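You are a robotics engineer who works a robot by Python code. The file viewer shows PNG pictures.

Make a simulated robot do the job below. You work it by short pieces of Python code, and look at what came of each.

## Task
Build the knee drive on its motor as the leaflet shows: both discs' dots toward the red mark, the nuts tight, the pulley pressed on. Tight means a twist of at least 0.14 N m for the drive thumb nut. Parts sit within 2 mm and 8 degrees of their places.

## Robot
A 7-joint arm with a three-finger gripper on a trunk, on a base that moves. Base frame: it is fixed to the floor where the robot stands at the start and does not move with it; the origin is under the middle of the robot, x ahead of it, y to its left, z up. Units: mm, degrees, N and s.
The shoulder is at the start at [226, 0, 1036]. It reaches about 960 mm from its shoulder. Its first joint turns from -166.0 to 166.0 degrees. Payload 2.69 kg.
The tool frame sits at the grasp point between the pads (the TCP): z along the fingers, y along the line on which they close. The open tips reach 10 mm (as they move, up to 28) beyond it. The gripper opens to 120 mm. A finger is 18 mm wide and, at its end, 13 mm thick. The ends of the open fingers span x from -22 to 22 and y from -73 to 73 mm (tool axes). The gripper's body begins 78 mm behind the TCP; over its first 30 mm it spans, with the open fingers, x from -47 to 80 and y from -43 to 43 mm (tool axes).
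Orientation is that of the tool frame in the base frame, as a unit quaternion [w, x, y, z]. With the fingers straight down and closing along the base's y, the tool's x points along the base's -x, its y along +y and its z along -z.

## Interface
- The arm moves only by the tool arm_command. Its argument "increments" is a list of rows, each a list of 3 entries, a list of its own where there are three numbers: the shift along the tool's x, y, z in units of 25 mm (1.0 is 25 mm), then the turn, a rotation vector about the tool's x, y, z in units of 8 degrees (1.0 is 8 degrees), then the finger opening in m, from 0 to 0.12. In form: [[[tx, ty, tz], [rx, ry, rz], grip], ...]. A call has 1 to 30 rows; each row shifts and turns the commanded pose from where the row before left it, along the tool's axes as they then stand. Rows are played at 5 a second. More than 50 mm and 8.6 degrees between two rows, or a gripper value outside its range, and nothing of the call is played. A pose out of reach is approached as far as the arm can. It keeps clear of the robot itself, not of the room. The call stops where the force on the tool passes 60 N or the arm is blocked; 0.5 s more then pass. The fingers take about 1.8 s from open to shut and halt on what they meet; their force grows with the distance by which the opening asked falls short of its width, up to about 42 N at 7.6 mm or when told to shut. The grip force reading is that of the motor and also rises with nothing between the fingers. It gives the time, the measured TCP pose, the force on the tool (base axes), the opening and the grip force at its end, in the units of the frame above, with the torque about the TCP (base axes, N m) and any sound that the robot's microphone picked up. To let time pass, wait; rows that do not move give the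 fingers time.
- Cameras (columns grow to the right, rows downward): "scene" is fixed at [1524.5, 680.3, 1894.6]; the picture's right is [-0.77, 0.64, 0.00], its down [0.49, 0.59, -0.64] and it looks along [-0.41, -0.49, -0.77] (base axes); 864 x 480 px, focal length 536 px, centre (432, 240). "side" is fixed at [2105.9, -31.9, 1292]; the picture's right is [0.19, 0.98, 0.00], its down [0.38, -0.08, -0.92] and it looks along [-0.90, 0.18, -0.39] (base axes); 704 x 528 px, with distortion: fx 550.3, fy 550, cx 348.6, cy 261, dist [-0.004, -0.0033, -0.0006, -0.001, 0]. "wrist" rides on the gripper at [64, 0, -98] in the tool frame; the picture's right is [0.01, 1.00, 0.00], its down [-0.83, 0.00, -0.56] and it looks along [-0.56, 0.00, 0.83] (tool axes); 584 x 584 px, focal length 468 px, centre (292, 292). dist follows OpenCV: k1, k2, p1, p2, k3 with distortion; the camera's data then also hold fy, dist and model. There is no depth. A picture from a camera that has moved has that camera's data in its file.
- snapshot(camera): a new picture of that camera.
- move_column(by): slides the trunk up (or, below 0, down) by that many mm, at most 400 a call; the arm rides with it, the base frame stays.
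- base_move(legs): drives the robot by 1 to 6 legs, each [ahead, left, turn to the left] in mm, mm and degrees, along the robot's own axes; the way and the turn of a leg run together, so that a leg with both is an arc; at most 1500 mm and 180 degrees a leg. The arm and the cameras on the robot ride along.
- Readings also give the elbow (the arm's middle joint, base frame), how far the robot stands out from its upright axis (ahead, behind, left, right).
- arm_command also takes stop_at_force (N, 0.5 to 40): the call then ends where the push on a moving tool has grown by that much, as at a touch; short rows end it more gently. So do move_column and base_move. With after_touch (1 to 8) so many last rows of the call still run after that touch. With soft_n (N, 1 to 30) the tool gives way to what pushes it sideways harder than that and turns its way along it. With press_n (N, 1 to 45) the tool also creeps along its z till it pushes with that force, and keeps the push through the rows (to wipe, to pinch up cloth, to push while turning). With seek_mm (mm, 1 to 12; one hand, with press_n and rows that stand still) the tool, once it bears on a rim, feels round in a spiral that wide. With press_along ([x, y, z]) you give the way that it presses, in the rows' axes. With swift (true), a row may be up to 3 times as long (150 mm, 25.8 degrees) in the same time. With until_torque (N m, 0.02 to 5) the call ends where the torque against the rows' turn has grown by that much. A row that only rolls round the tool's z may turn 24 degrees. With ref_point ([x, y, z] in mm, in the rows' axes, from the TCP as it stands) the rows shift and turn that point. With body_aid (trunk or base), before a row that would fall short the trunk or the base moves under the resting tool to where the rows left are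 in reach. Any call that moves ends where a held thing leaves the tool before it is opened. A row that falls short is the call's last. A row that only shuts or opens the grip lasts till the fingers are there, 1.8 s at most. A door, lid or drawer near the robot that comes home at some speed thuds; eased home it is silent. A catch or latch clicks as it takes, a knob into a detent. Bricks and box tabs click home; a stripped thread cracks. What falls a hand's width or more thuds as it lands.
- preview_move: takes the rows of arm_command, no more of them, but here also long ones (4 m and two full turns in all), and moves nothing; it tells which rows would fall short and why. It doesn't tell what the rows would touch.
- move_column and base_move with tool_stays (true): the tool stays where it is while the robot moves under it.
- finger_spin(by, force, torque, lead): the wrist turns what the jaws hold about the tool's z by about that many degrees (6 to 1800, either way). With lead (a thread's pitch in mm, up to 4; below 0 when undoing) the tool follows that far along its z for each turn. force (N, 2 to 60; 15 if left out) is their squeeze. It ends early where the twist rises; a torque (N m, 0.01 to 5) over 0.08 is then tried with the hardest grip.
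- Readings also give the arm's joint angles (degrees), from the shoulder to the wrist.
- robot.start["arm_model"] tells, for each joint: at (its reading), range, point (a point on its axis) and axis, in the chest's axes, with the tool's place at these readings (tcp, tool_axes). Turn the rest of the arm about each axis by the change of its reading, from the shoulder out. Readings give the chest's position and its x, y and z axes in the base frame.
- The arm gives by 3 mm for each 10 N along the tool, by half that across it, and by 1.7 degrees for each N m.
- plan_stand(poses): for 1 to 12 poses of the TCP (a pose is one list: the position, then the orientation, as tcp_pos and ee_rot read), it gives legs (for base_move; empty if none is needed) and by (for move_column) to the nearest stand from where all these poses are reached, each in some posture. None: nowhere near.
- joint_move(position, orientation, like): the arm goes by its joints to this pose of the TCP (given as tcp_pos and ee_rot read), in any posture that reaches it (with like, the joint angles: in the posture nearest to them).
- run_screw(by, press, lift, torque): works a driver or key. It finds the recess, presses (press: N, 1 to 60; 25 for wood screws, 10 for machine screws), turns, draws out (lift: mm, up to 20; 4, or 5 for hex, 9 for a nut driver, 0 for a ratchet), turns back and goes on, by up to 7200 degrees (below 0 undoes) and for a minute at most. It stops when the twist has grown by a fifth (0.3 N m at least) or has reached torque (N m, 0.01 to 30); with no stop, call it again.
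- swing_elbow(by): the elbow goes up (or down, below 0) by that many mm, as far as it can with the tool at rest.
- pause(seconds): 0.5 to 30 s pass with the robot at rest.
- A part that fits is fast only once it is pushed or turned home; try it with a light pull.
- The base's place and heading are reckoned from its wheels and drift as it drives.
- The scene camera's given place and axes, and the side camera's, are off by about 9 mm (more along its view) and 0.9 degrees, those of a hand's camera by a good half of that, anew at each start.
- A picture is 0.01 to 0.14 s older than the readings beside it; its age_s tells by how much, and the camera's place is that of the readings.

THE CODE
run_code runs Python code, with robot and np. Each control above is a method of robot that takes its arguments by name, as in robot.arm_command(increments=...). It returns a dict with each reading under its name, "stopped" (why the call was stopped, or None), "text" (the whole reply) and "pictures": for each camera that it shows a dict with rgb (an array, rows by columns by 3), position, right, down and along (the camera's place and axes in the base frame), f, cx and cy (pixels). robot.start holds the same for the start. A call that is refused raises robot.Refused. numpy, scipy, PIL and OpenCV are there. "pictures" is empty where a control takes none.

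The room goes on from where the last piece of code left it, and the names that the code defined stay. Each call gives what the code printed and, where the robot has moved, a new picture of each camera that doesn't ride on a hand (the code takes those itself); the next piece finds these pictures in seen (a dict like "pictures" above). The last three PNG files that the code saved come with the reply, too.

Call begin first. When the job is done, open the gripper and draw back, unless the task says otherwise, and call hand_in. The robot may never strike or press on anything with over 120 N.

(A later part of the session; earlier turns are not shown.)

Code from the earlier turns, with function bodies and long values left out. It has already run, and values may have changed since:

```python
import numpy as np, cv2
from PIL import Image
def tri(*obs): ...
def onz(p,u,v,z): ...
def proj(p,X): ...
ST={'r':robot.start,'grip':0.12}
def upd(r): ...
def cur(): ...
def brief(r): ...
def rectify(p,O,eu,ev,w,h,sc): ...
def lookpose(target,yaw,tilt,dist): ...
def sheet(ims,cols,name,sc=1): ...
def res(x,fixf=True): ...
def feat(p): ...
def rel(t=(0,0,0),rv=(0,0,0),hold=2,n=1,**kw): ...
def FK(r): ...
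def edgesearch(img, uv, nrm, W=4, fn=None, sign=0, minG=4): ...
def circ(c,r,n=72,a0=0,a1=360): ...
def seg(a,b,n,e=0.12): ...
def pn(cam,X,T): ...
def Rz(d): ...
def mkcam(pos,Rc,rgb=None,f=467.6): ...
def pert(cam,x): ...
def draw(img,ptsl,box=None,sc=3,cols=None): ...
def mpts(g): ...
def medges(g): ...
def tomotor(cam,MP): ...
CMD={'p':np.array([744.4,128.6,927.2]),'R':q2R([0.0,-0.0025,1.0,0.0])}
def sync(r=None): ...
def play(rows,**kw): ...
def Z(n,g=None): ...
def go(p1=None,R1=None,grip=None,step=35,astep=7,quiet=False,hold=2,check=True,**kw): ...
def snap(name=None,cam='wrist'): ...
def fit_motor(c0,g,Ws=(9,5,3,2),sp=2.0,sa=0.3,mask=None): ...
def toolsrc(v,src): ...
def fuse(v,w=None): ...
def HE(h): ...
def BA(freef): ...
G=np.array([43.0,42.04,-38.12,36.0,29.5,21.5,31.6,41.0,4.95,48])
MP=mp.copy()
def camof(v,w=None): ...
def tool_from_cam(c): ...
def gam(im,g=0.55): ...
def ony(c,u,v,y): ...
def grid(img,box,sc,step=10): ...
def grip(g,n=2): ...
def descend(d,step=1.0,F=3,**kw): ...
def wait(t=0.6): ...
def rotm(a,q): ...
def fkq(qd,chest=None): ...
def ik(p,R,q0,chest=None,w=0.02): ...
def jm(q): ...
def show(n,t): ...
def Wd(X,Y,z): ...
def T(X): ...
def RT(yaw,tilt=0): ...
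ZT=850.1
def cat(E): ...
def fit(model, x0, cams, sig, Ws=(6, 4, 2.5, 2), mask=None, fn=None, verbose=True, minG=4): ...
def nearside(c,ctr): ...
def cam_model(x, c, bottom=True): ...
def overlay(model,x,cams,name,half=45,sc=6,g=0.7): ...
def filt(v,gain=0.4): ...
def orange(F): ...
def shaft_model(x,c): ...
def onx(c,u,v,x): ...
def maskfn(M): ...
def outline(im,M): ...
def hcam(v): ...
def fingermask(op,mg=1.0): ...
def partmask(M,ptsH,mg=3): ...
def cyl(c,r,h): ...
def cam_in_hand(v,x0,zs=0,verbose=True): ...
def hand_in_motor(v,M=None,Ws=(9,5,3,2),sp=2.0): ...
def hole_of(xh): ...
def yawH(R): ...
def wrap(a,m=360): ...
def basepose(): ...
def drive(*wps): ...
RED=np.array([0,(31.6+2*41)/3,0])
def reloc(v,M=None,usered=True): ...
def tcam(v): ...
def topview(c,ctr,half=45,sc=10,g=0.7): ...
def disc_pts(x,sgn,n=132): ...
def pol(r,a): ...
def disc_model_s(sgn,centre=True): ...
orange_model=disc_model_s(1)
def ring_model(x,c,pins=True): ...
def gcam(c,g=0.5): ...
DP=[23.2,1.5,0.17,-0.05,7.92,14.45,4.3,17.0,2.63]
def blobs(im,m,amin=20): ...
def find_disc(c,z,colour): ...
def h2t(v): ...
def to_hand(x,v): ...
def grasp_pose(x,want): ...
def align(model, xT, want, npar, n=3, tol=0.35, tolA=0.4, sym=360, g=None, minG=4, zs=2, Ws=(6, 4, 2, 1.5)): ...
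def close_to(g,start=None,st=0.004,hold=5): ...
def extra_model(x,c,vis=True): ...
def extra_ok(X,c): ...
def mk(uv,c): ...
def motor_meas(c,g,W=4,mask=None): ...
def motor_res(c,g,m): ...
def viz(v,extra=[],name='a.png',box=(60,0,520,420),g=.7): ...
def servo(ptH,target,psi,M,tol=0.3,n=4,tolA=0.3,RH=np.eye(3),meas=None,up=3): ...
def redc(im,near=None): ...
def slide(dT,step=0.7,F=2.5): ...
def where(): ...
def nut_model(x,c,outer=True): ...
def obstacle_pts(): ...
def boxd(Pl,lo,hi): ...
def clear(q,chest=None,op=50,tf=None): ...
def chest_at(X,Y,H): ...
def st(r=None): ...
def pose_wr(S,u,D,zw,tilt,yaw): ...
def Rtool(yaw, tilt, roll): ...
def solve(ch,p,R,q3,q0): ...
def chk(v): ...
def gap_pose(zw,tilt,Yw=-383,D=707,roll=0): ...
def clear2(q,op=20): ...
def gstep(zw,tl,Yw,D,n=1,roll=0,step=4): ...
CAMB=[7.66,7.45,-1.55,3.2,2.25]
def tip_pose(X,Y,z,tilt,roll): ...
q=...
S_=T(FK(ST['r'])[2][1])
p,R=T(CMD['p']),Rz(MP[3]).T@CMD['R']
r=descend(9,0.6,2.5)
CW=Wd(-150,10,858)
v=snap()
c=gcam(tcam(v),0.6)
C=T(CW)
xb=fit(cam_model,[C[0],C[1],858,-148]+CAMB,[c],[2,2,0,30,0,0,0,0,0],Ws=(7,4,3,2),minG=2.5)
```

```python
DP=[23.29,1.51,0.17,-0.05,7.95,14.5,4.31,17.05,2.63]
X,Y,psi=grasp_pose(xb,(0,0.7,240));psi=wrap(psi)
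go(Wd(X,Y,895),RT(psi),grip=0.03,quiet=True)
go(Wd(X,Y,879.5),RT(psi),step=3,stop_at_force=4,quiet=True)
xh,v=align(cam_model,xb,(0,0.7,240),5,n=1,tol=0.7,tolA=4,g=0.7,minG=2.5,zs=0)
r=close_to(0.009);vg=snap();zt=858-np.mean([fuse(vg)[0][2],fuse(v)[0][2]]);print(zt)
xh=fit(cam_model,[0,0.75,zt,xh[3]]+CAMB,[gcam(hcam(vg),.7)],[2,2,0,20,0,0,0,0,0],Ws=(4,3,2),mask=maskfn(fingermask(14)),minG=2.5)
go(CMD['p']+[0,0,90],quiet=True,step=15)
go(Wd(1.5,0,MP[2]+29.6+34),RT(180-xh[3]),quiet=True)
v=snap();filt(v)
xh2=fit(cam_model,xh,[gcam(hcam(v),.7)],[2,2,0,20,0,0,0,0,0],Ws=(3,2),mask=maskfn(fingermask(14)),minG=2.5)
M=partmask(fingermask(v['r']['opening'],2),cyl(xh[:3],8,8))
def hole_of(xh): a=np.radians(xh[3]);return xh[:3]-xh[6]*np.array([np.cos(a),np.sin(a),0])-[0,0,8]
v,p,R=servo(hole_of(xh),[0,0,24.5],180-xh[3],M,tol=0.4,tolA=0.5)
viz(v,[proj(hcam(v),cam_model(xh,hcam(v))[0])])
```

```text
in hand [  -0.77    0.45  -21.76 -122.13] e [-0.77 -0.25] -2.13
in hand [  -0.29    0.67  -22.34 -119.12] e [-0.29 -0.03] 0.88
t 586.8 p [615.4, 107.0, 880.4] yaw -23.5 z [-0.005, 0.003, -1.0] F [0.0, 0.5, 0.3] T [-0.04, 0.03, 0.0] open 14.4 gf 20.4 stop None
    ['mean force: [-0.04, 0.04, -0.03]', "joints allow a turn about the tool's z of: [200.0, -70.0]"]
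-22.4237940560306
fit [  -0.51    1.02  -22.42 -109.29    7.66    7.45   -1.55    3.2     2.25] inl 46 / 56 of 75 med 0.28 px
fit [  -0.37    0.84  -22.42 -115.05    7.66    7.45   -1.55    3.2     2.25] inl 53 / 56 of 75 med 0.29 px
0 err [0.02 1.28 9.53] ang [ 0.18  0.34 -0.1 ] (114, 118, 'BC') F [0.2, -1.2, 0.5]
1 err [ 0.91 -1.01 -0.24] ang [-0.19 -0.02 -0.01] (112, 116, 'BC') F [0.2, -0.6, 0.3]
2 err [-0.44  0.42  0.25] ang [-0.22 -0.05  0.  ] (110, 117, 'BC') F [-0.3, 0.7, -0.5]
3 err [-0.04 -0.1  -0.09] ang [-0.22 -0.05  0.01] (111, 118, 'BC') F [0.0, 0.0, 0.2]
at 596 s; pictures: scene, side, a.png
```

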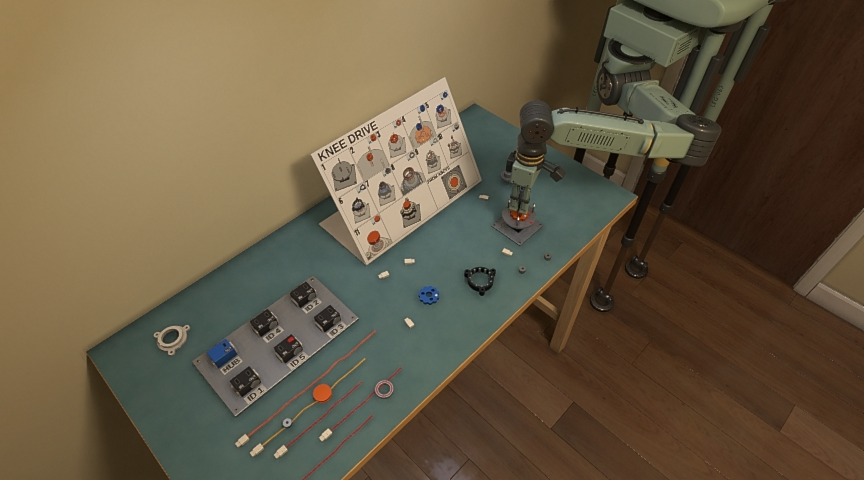

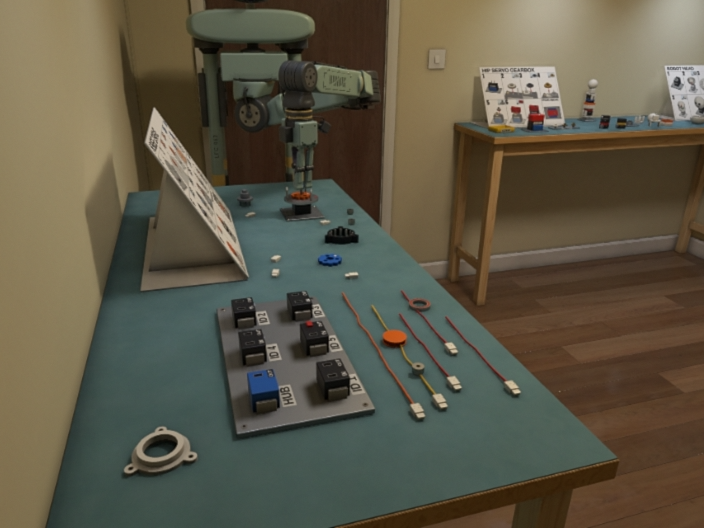

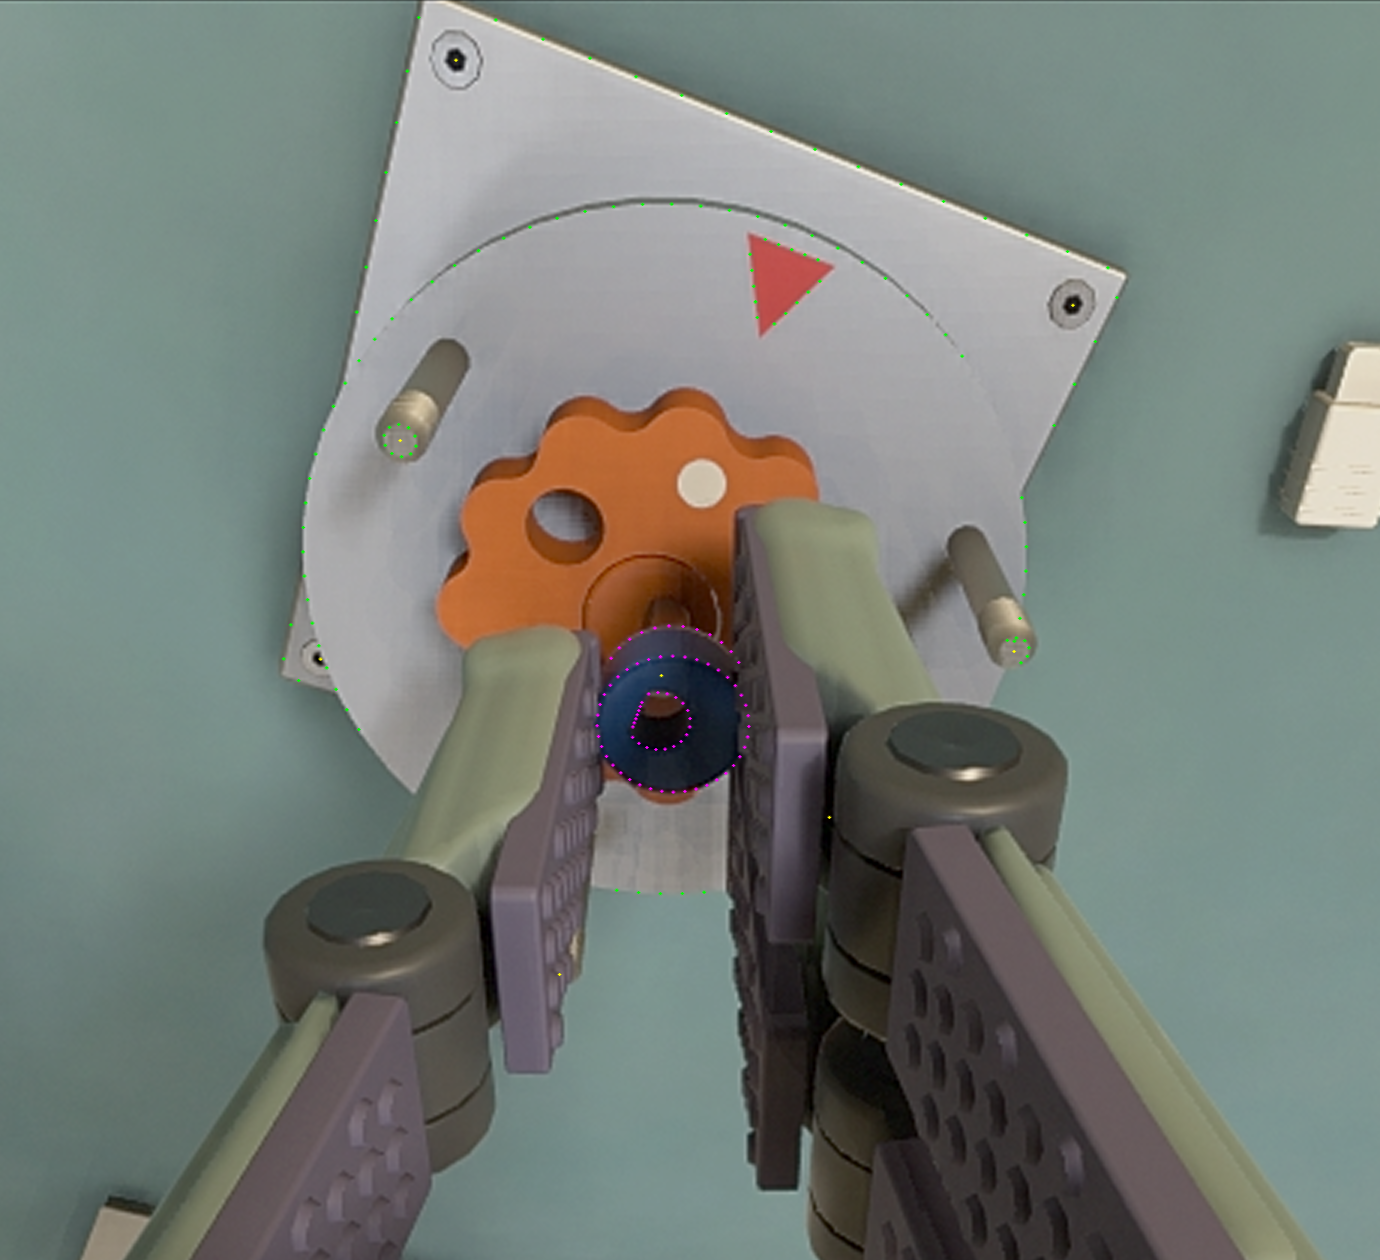

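```python
def avgsnap(n=6):
    vs=[snap() for i in range(n)];v=vs[-1];v['rgb']=np.mean([x['rgb'].astype(np.float32) for x in vs],0);return v
va=avgsnap()
def stretch(im):
    im=im.astype(np.float32);lo,hi=np.percentile(im,1),np.percentile(im,92);return (255*np.clip((im-lo)/(hi-lo),0,1)**0.6).astype(np.uint8)
ims=[]
for w in (vg,va):
    c=hcam(w);t=rectify(c,np.array([-0.2-9,0.8+9,-22.2]),np.array([1.,0,0]),np.array([0,-1.,0]),18,18,36);ims.append(stretch(t))
    for fn in (None,lambda F:F[...,2]):
        fit(cam_model,[-0.2,0.8,-22.2,-117]+CAMB,[gcam(c,.5)],[2,2,0,20,0,0,0,0,0],Ws=(2.5,2),mask=maskfn(fingermask(14)),minG=2,fn=fn)
Image.fromarray(np.hstack(ims)).save('a.png')
```

```text
fit [  -0.59    1.    -22.2  -110.32    7.66    7.45   -1.55    3.2     2.25] inl 48 / 56 of 75 med 0.22 px
fit [  -0.57    0.96  -22.2  -111.89    7.66    7.45   -1.55    3.2     2.25] inl 42 / 54 of 75 med 0.39 px
fit [  -0.55    0.85  -22.2  -111.12    7.66    7.45   -1.55    3.2     2.25] inl 53 / 56 of 75 med 0.36 px
fit [  -0.56    0.76  -22.2  -107.98    7.66    7.45   -1.55    3.2     2.25] inl 45 / 56 of 75 med 0.42 px
at 596 s; pictures: a.png
```

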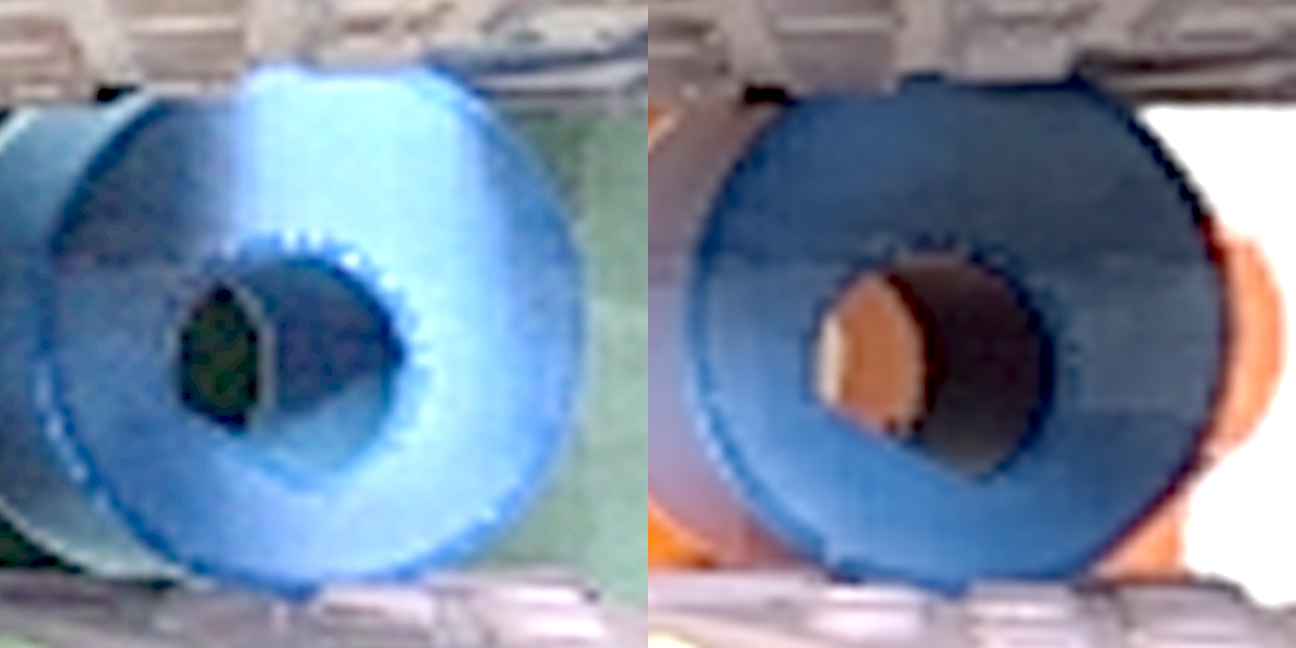

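```python
xh=np.array([-0.1,0.78,-21.5,-117.3]+CAMB)
v,p,R=servo(hole_of(xh),[0,0,24.5],180-xh[3],M,tol=0.4,tolA=0.5)
r=descend(19,0.65,5);brief(r)
v=snap();p,R,x,q=hand_in_motor(v,M);hz=p+R@hole_of(xh);print(hz,q);viz(v)
```

```text
0 err [-0.12 -0.34  0.84] ang [-0.22 -0.07 -8.  ] (111, 117, 'BC') F [0.0, 0.0, 0.2]
1 err [ 0.35  0.64 -0.75] ang [ 0.16 -0.38  0.07] (105, 111, 'BC') F [0.1, -0.1, -0.1]
2 err [-0.16  0.32  0.04] ang [0.17 0.32 0.07] (103, 108, 'BC') F [0.3, 0.0, 0.1]
t 605.5 p [764.4, 114.5, 932.2] yaw -57.9 z [-0.003, 0.006, -1.0] F [0.5, 0.1, 5.1] T [0.03, -0.02, 0.0] open 14.4 gf 20.9 stop None
    ["joints allow a turn about the tool's z of: [160.0, -190.0]"]
[-0.18 -0.22  9.23] (100, 107, 'BC')
at 606 s; pictures: scene, side, a.png
```

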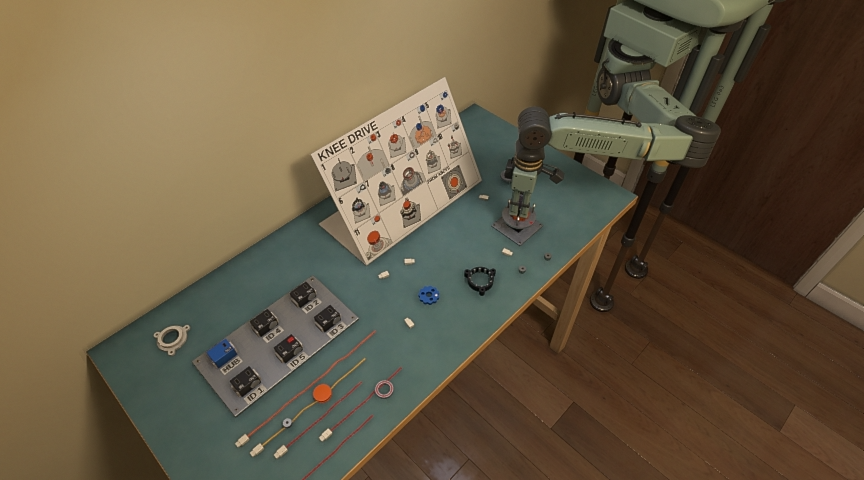

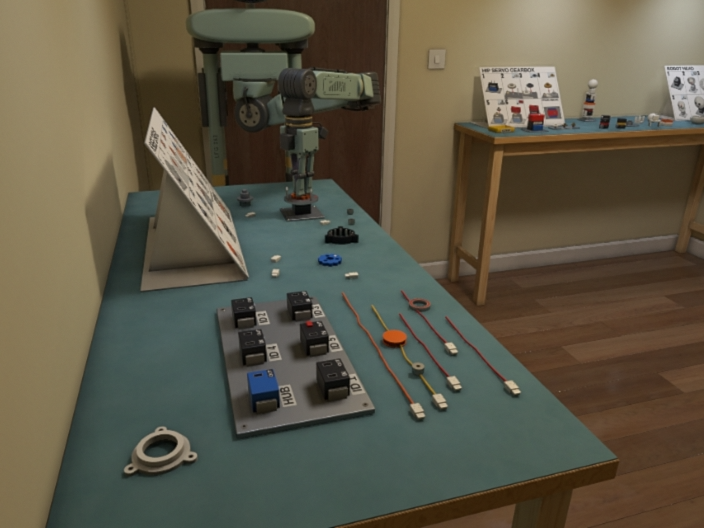

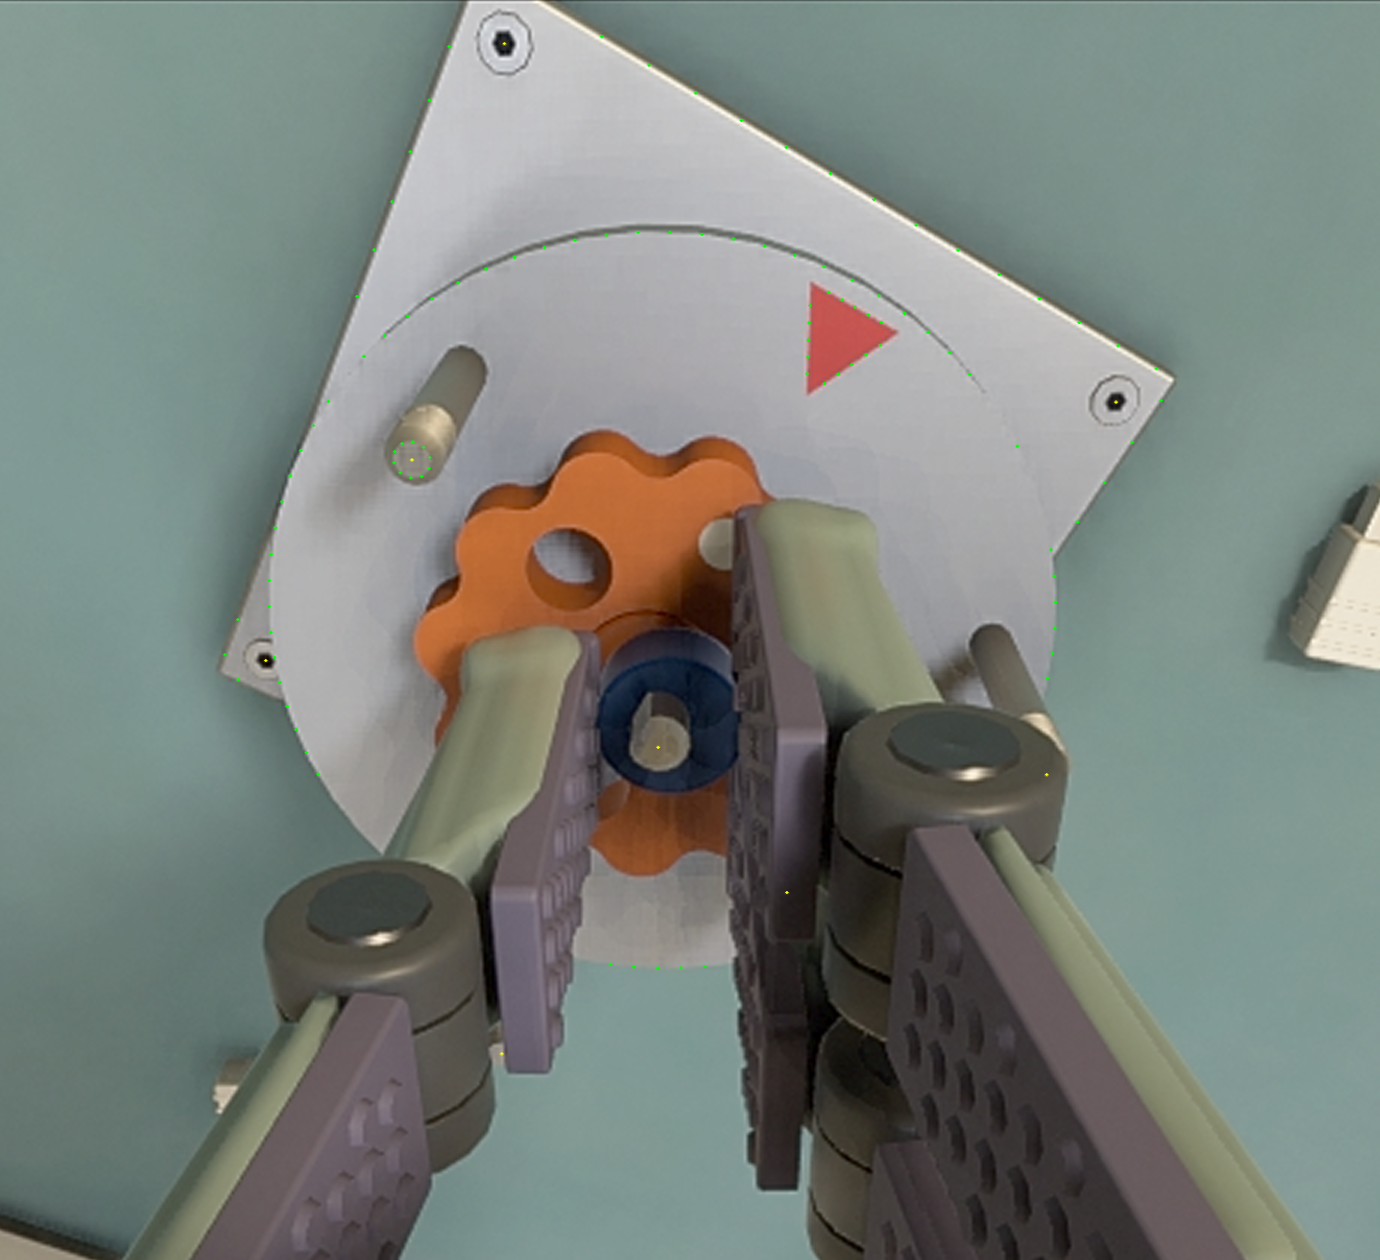

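```python
r=wait();brief(r);v=snap();p,R,x,q=hand_in_motor(v,M);print(p+R@hole_of(xh),q)
grip(0.022);go(CMD['p']+[0,0,40],step=4,quiet=True,stop_at_force=5);grip(0.1)
CV=[]
for yw in (-60,30):
    go(Wd(0,0,962),RT(yw),quiet=True);v=snap();filt(v);p,R,x,q=hand_in_motor(v,fingermask(100,2));CV.append(v['c'])
def camtop(x,c): return circ(x[:3],x[3],40)
fit(camtop,[1.5,0,16.5,7.66],CV,[1,1,2,.3],Ws=(4,2))
def disc_outer(sgn):
    return lambda x,c: disc_pts(x,sgn)
fit(disc_outer(1),[-1.5,0,8.3,90]+DP[:4],CV,[1,1,1,4,.3,0,0,0],Ws=(3,2,1.5))
sheet([draw(gam(c['rgb'],.8),[],(160,80,420,340),3) for c in CV],2,'a.png')
```

```text
t 606.1 p [764.4, 114.5, 932.2] yaw -57.9 z [-0.003, 0.006, -1.0] F [0.2, -0.3, 4.5] T [0.03, -0.06, 0.0] open 14.4 gf 21.3 stop None
    ['mean force: [0.18, 0.47, 5.08]']
[-0.18 -0.22  9.24] (98, 105, 'BC')
fit [ 1.31 -0.17 16.    7.67] inl 76 / 78 of 80 med 0.14 px
fit [-1.5  -0.21  7.84 89.75 23.3   1.51  0.17 -0.05] inl 260 / 264 of 264 med 0.12 px
at 616 s; pictures: scene, side, a.png
```

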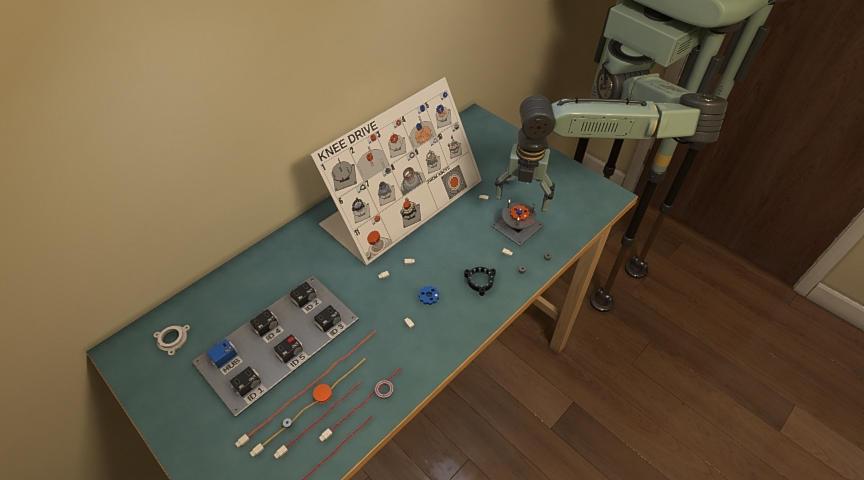

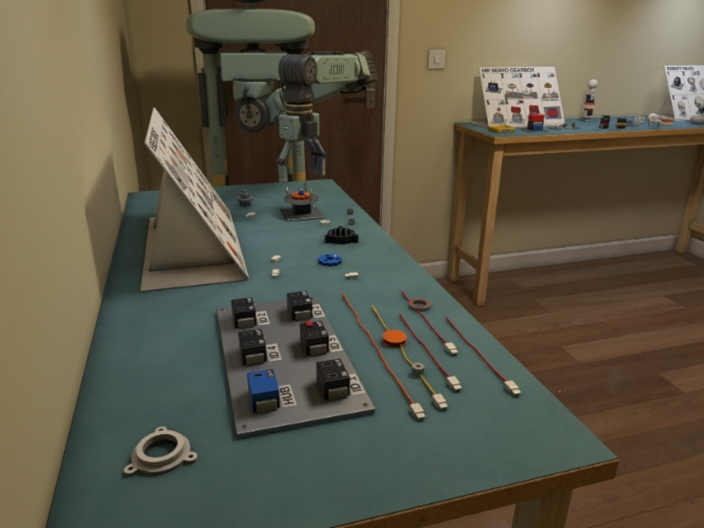

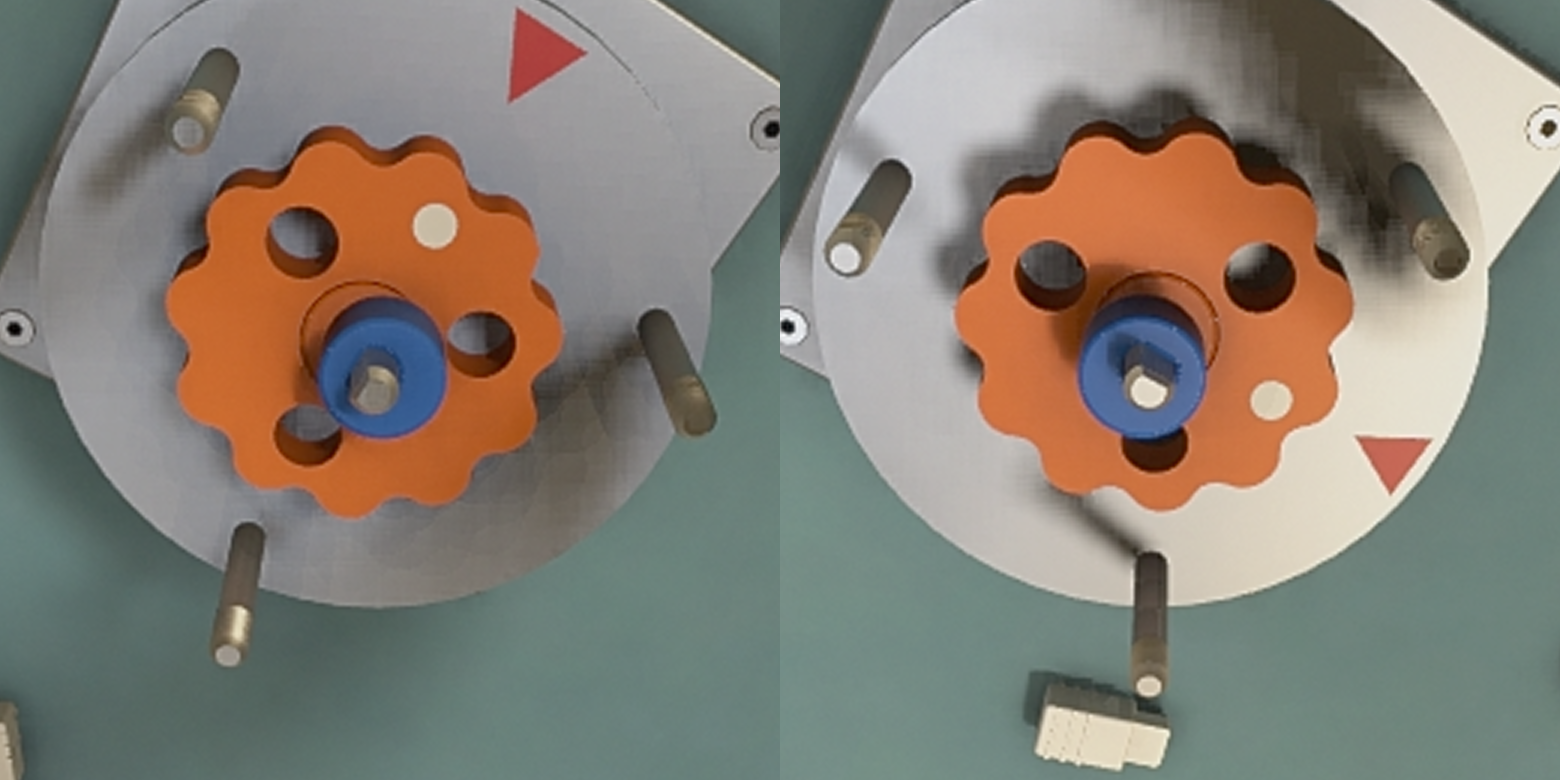

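```python
grip(0.12);go(Wd(-60,-40,990),RT(0),quiet=True)
HV=[]
for yw,tl,d in ((0,0,175),(-50,0,175),(-110,0,175),(-110,40,190),(-50,45,190),(-50,-25,175)):
    p1,R1=lookpose(Wd(-110,-114,875),yw+MP[3],tl,d);print(T(p1))
    p1[2]=max(p1[2],935 if tl<=0 else 905)
    try:
        go(CMD['p']*[1,1,0]+[0,0,max(CMD['p'][2],950)],quiet=True);go(p1*[1,1,0]+[0,0,950],R1,quiet=True);go(p1,R1,quiet=True,step=10,stop_at_force=4)
    except RuntimeError as ex: print(ex);continue
    v=snap();filt(v,.3);HV.append(v)
sheet([draw(gam(v['rgb'],.7),[],(140,130,440,430),2) for v in HV],3,'a.png')
```

```text
[-142.95 -114.    922.6 ]
[-131.18  -88.76  922.6 ]
[-98.73 -83.04 922.6 ]
[-85.98 -48.01 894.5 ]
[-156.06  -59.11  888.31]
would fall short: row 8 (row 8: joint 4 at its end (1 is at the shoulder); short by 9.0 mm and 7.0 degrees; the last pose is in reach with the trunk moved by -100.0 mm; with body_aid the robot looks for a place from which the rows are in reach)
[-116.26 -106.53  932.07]
at 642 s; pictures: scene, side, a.png
```

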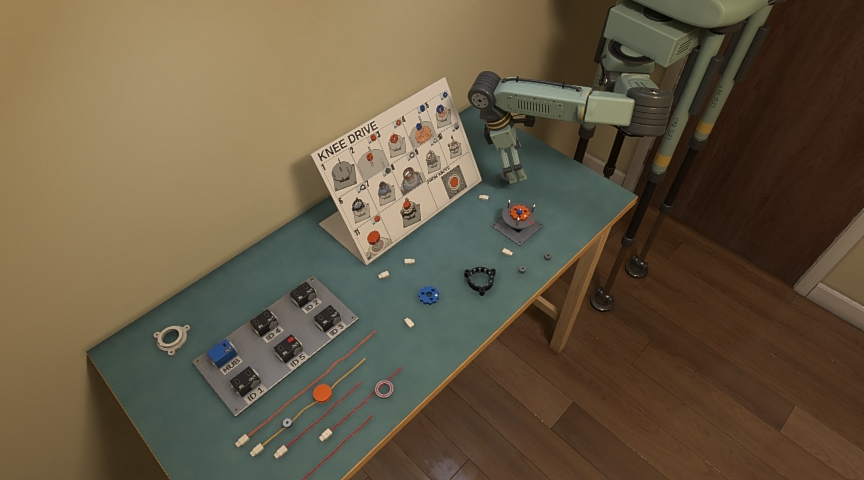

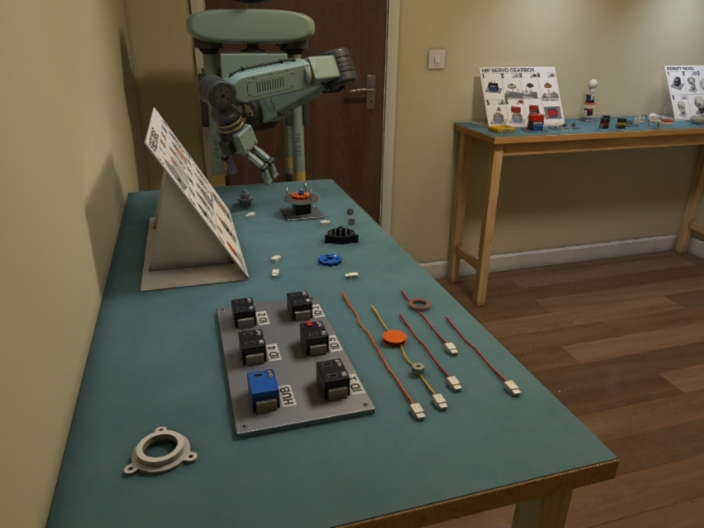

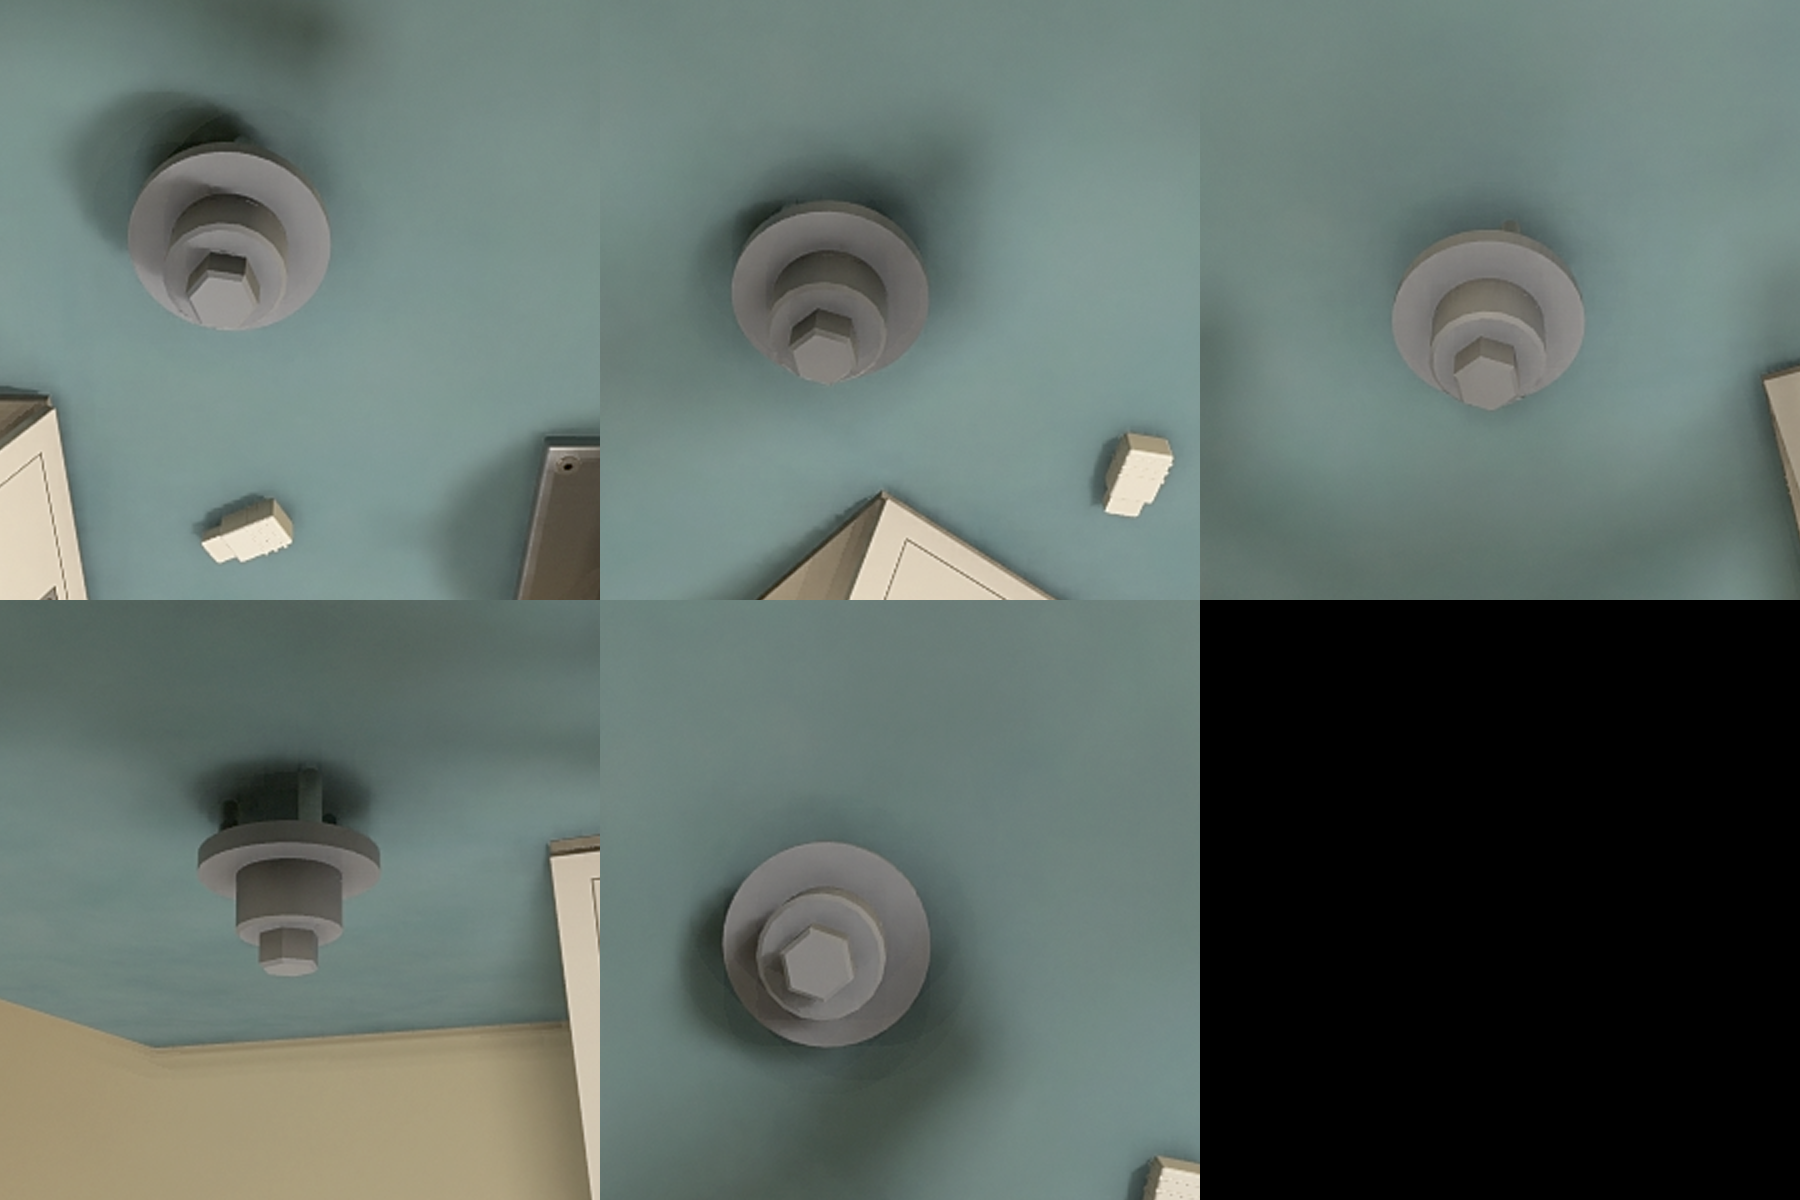

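```python
go(Wd(-120,-60,1000),RT(-30),quiet=True)
hc=[tcam(v) for v in HV]
def hexpts(C,R,a,n=5): return cat([seg(C+pol(R,a+60*k),C+pol(R,a+60*k+60),n,.2) for k in range(6)])
def visible_past(X,c,C,R):
    # points not hidden by a level disc (centre C, radius R) above them
    cp=c['position'];t=(C[2]-X[:,2])/(cp[2]-X[:,2]);h=X+t[:,None]*(cp-X);return (X[:,2]>C[2]-0.3)|(np.linalg.norm(h[:,:2]-C[:2],axis=1)>R)
def hub_model(x,c):
    cx,cy,z,a,Rf,hb,Rb,hh,Rx=x;C=np.array([cx,cy,z]);b=nearside(c,C)
    return cat([circ(C,Rf,36,b-125,b+125),circ(C+[0,0,hb],Rb,20,b-110,b+110),hexpts(C+[0,0,hh],Rx,a)])
print('hex',tri((hc[0],140+222/2,130+300/2),(hc[1],140+223/2,130+357/2),(hc[2],140+286/2,130+383/2),(hc[3],140+290/2,130+368/2),(hc[4],140+217/2,130+362/2)))
print('flange',tri((hc[0],140+229/2,130+241/2),(hc[1],140+230/2,130+294/2),(hc[2],140+289/2,130+320/2),(hc[3],140+289/2,130+272/2),(hc[4],140+227/2,130+344/2)))
Ht=tri((hc[0],140+222/2,130+300/2),(hc[2],140+286/2,130+383/2),(hc[3],140+290/2,130+368/2))[0]
d=onz(hc[4],140+252/2,130+374/2,Ht[2])-Ht;ah=np.degrees(np.arctan2(d[1],d[0]));print(ah,np.linalg.norm(d))
xhub=fit(hub_model,[Ht[0],Ht[1],870.5,ah,19,14,10,Ht[2]-870.5,5.8],[gcam(c,.8) for c in hc],[2,2,2,10,2,3,2,2,1],Ws=(6,4,3,2),minG=2.5)
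for c in hc: fit(hub_model,xhub,[gcam(c,.8)],[2,2,0,10,1,1,1,1,1],Ws=(3,2),minG=2.5)
o=[draw(gam(c['rgb'],.55),[proj(c,hub_model(xhub,c)[0])],np.tile(np.round(proj(c,xhub[:3])),2)+[-65,-65,65,75],5) for c in (hc[2],hc[3],hc[4])];Image.fromarray(np.hstack(o)).save('a.png')
for uv in [(140+309/2,130+172/2),(140+230/2,130+208/2),(140+331/2,130+220/2)]:
    d=onz(hc[3],*uv,ZT+0.7)-xhub[:3];print(np.hypot(d[0],d[1]),np.degrees(np.arctan2(d[1],d[0])))
```

```text
hex (array([-114.12, -126.48,  891.89]), [0.33, 0.3, 0.5, 1.05, 0.75])
flange (array([-114.17, -126.72,  868.93]), [0.21, 0.41, 0.22, 0.74, 0.38])
28.838957097369956 6.045202695130072
fit [-114.54 -126.46  871.13   20.62   20.82   12.82   11.96   20.69    6.88] inl 300 / 427 of 430 med 0.34 px
fit [-114.09 -126.74  871.13   21.14   20.95   12.89   12.05   21.04    7.05] inl 78 / 85 of 86 med 0.07 px
fit [-114.6  -126.61  871.13   20.98   20.83   12.89   12.     20.93    6.97] inl 77 / 84 of 86 med 0.08 px
fit [-114.62 -126.39  871.13   20.31   20.78   12.9    12.     20.7     6.87] inl 80 / 86 of 86 med 0.07 px
fit [-112.49 -123.85  871.13   18.62   20.5    12.82   11.84   20.73    6.92] inl 74 / 86 of 86 med 0.10 px
fit [-114.55 -126.36  871.13   20.74   20.84   13.02   12.     19.41    6.73] inl 81 / 86 of 86 med 0.11 px
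15.160415751824699 47.776020454707
14.063692102112936 -178.46274697507738
16.890165564171692 -67.72861372373835
at 644 s; pictures: scene, side, a.png
```

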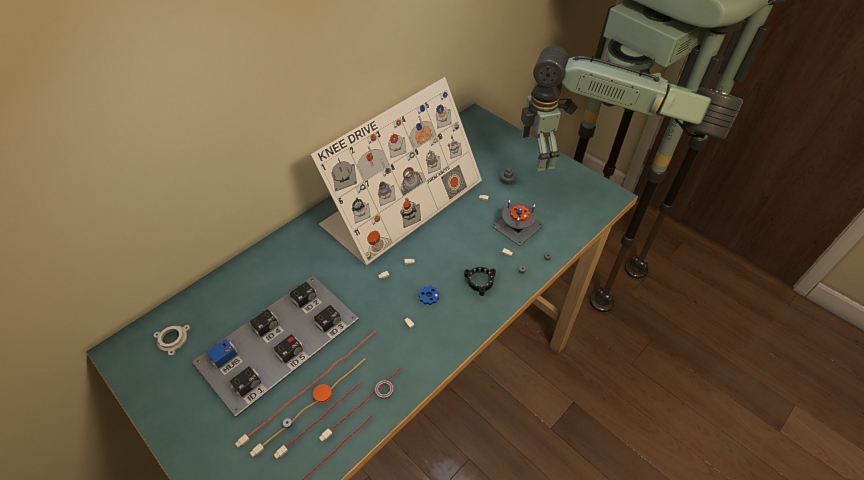

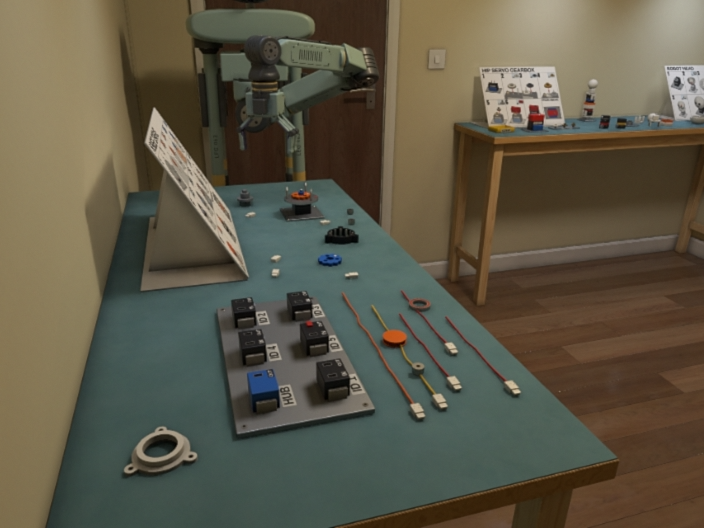

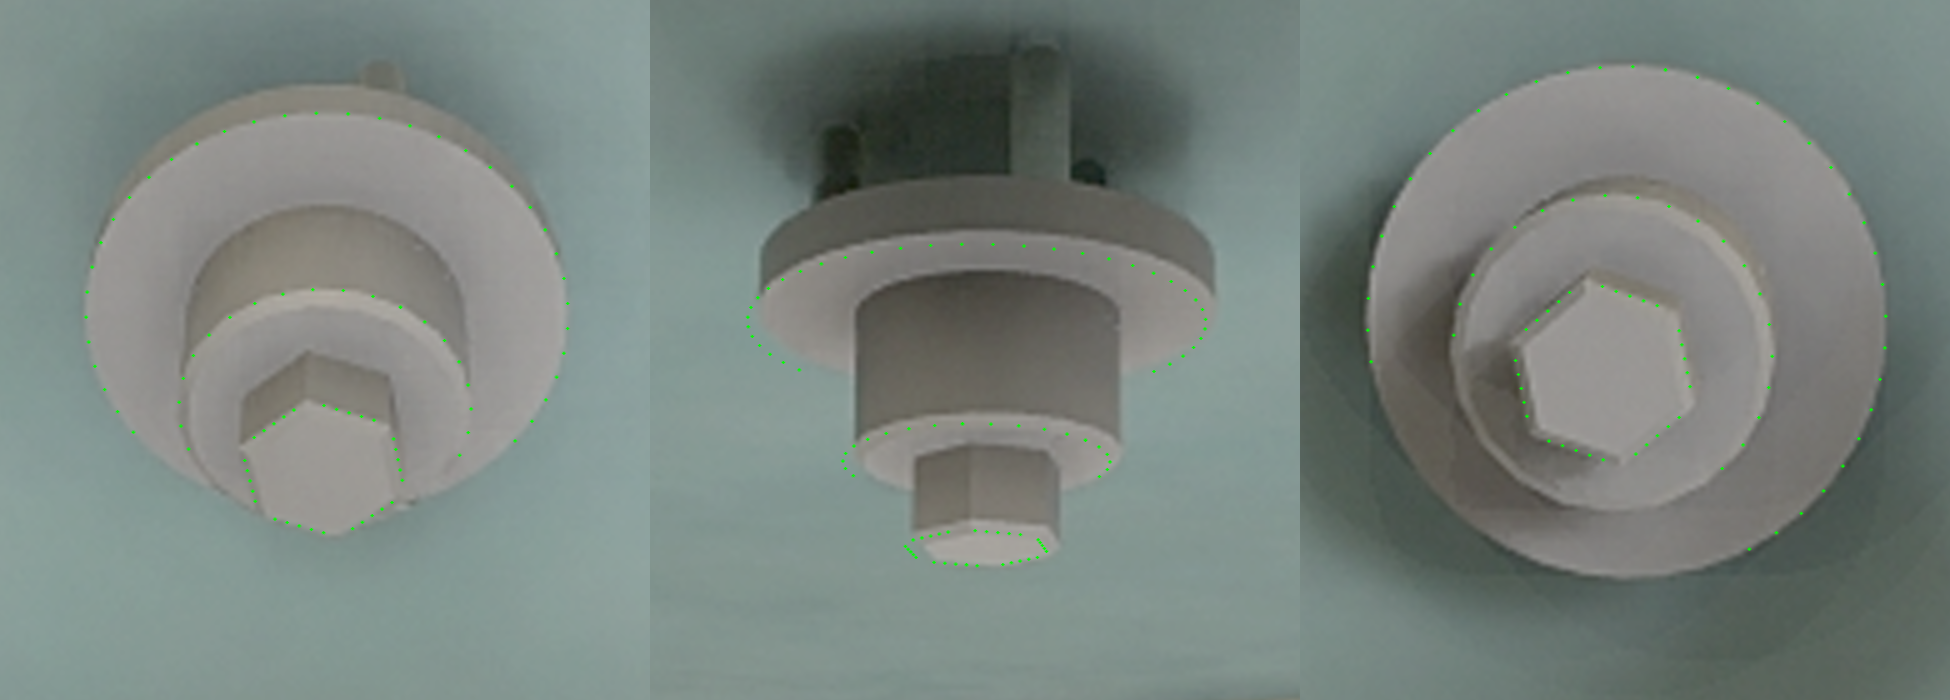

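```python
def sil(C,r,z0,z1,c,n=6):
    d=c['position'][:2]-C[:2];L=np.linalg.norm(d);b=np.degrees(np.arctan2(d[1],d[0]));al=np.degrees(np.arccos(r/L))
    return cat([seg(C+pol(r,b+s_*al)+[0,0,z0],C+pol(r,b+s_*al)+[0,0,z1],n,0.05) for s_ in (1,-1)])
def hub_low(x,c):
    cx,cy,z,a,Rf,Rb,tf,rp,Rp=x;C=np.array([cx,cy,z]);b=nearside(c,C)
    return cat([circ(C,Rf,30,b-110,b+110),circ(C-[0,0,tf],Rf,16,b-70,b+70),sil(C,Rb,3,12,c),circ(C,Rb,10,b-70,b+70),sil(C+pol(Rp,a),rp,-19,-9,c,10),sil(C+pol(Rp,a+120),rp,-19.3,-17,c,4)])
c=gcam(hc[3],.45)
x=fit(hub_low,[-113.3,-125.5,870,51,20.9,12,5,2.4,14.5],[c],[3,3,3,5,0.02,.3,1,.5,0],Ws=(4,3,2,1.5),minG=1.5)
overlay(hub_low,x,[c],'a.png',70,6,1)
```

```text
fit [-113.87 -127.5   869.71   50.8    20.9    12.02    5.      2.57   14.5 ] inl 86 / 96 of 96 med 0.08 px
at 644 s; pictures: a.png
```

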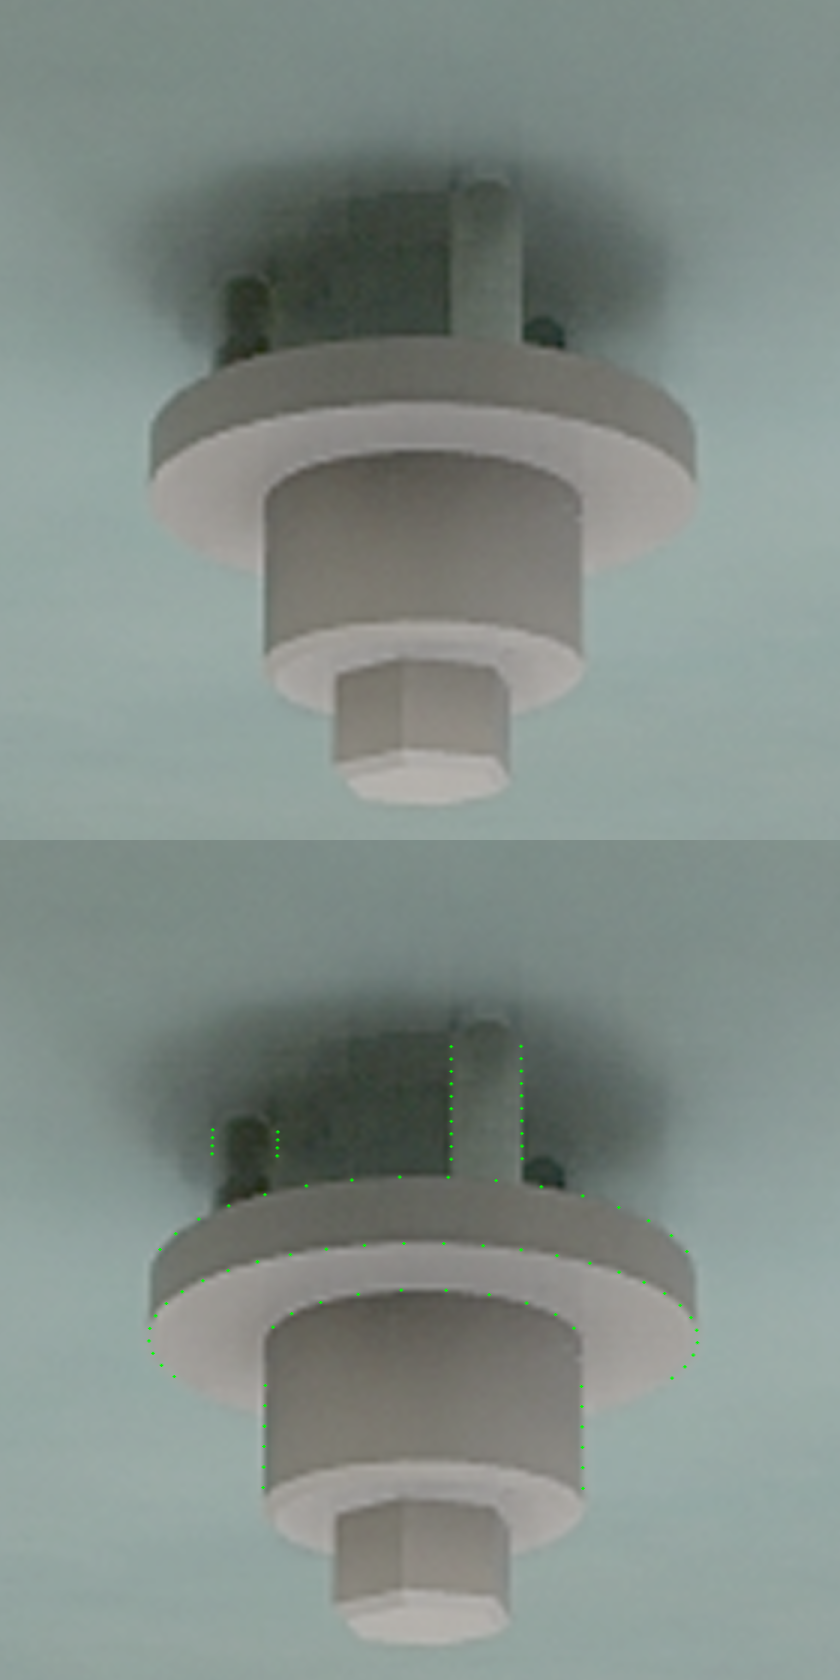

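```python
HUB=np.array([-114.5,-126.5,870.5,50.8])
r=go(Wd(-60,90,1150),RT(0,15),grip=0.06,quiet=True);print(r['stands out'])
r=drive((-730,560,-5),(-300,650,-5))
if not r['stopped']: r=drive((430,650,-90))
if not r['stopped']:
    go(Wd(300,0,1080),RT(-110),grip=0.12,quiet=True)
    r=go(Wd(35,45,1010),RT(-130,0));v=snap('a.png');print(redc(v['rgb']),proj(tomotor(camof(v),MP),RED))
```

```text
[650.0, 306.0, 391.0, 306.0]
[[-86.0, 569.0, 0.0], [421.0, 127.0, 0.0]]
t 653.5 p [1039.2, 896.7, 1148.8] yaw 4.5 z [0.255, 0.02, -0.967] F [-0.9, -0.2, 0.0] T [0.0, -0.02, 0.01] open 60.0 gf 0.0 stop None
base (array([-300.2 ,  649.35]), np.float64(-5.628641822473236))
[[727.0, 72.0, 0.0], [0.0, 0.0, -84.0]]
t 661.3 p [1347.1, 187.1, 1149.7] yaw -81.1 z [0.039, -0.253, -0.967] F [0.9, -0.7, 0.1] T [0.0, 0.0, 0.03] open 60.0 gf 0.1 stop None
base (array([438.08, 651.21]), np.float64(-91.72864182247324))
t 665.8 p [793.7, 163.0, 1009.6] yaw -125.2 z [0.001, -0.002, -1.0] F [0.6, -0.5, -0.3] T [-0.01, -0.01, -0.01] open 119.8 gf 0.0 stop None
    ['mean force: [-0.84, -0.55, 0.06]', "joints allow a turn about the tool's z of: [220.0, -130.0]"]
((np.float64(198.11180124223603), np.float64(196.2111801242236)), np.int32(161)) [240.3  206.74]
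at 666 s; pictures: scene, side, a.png
```

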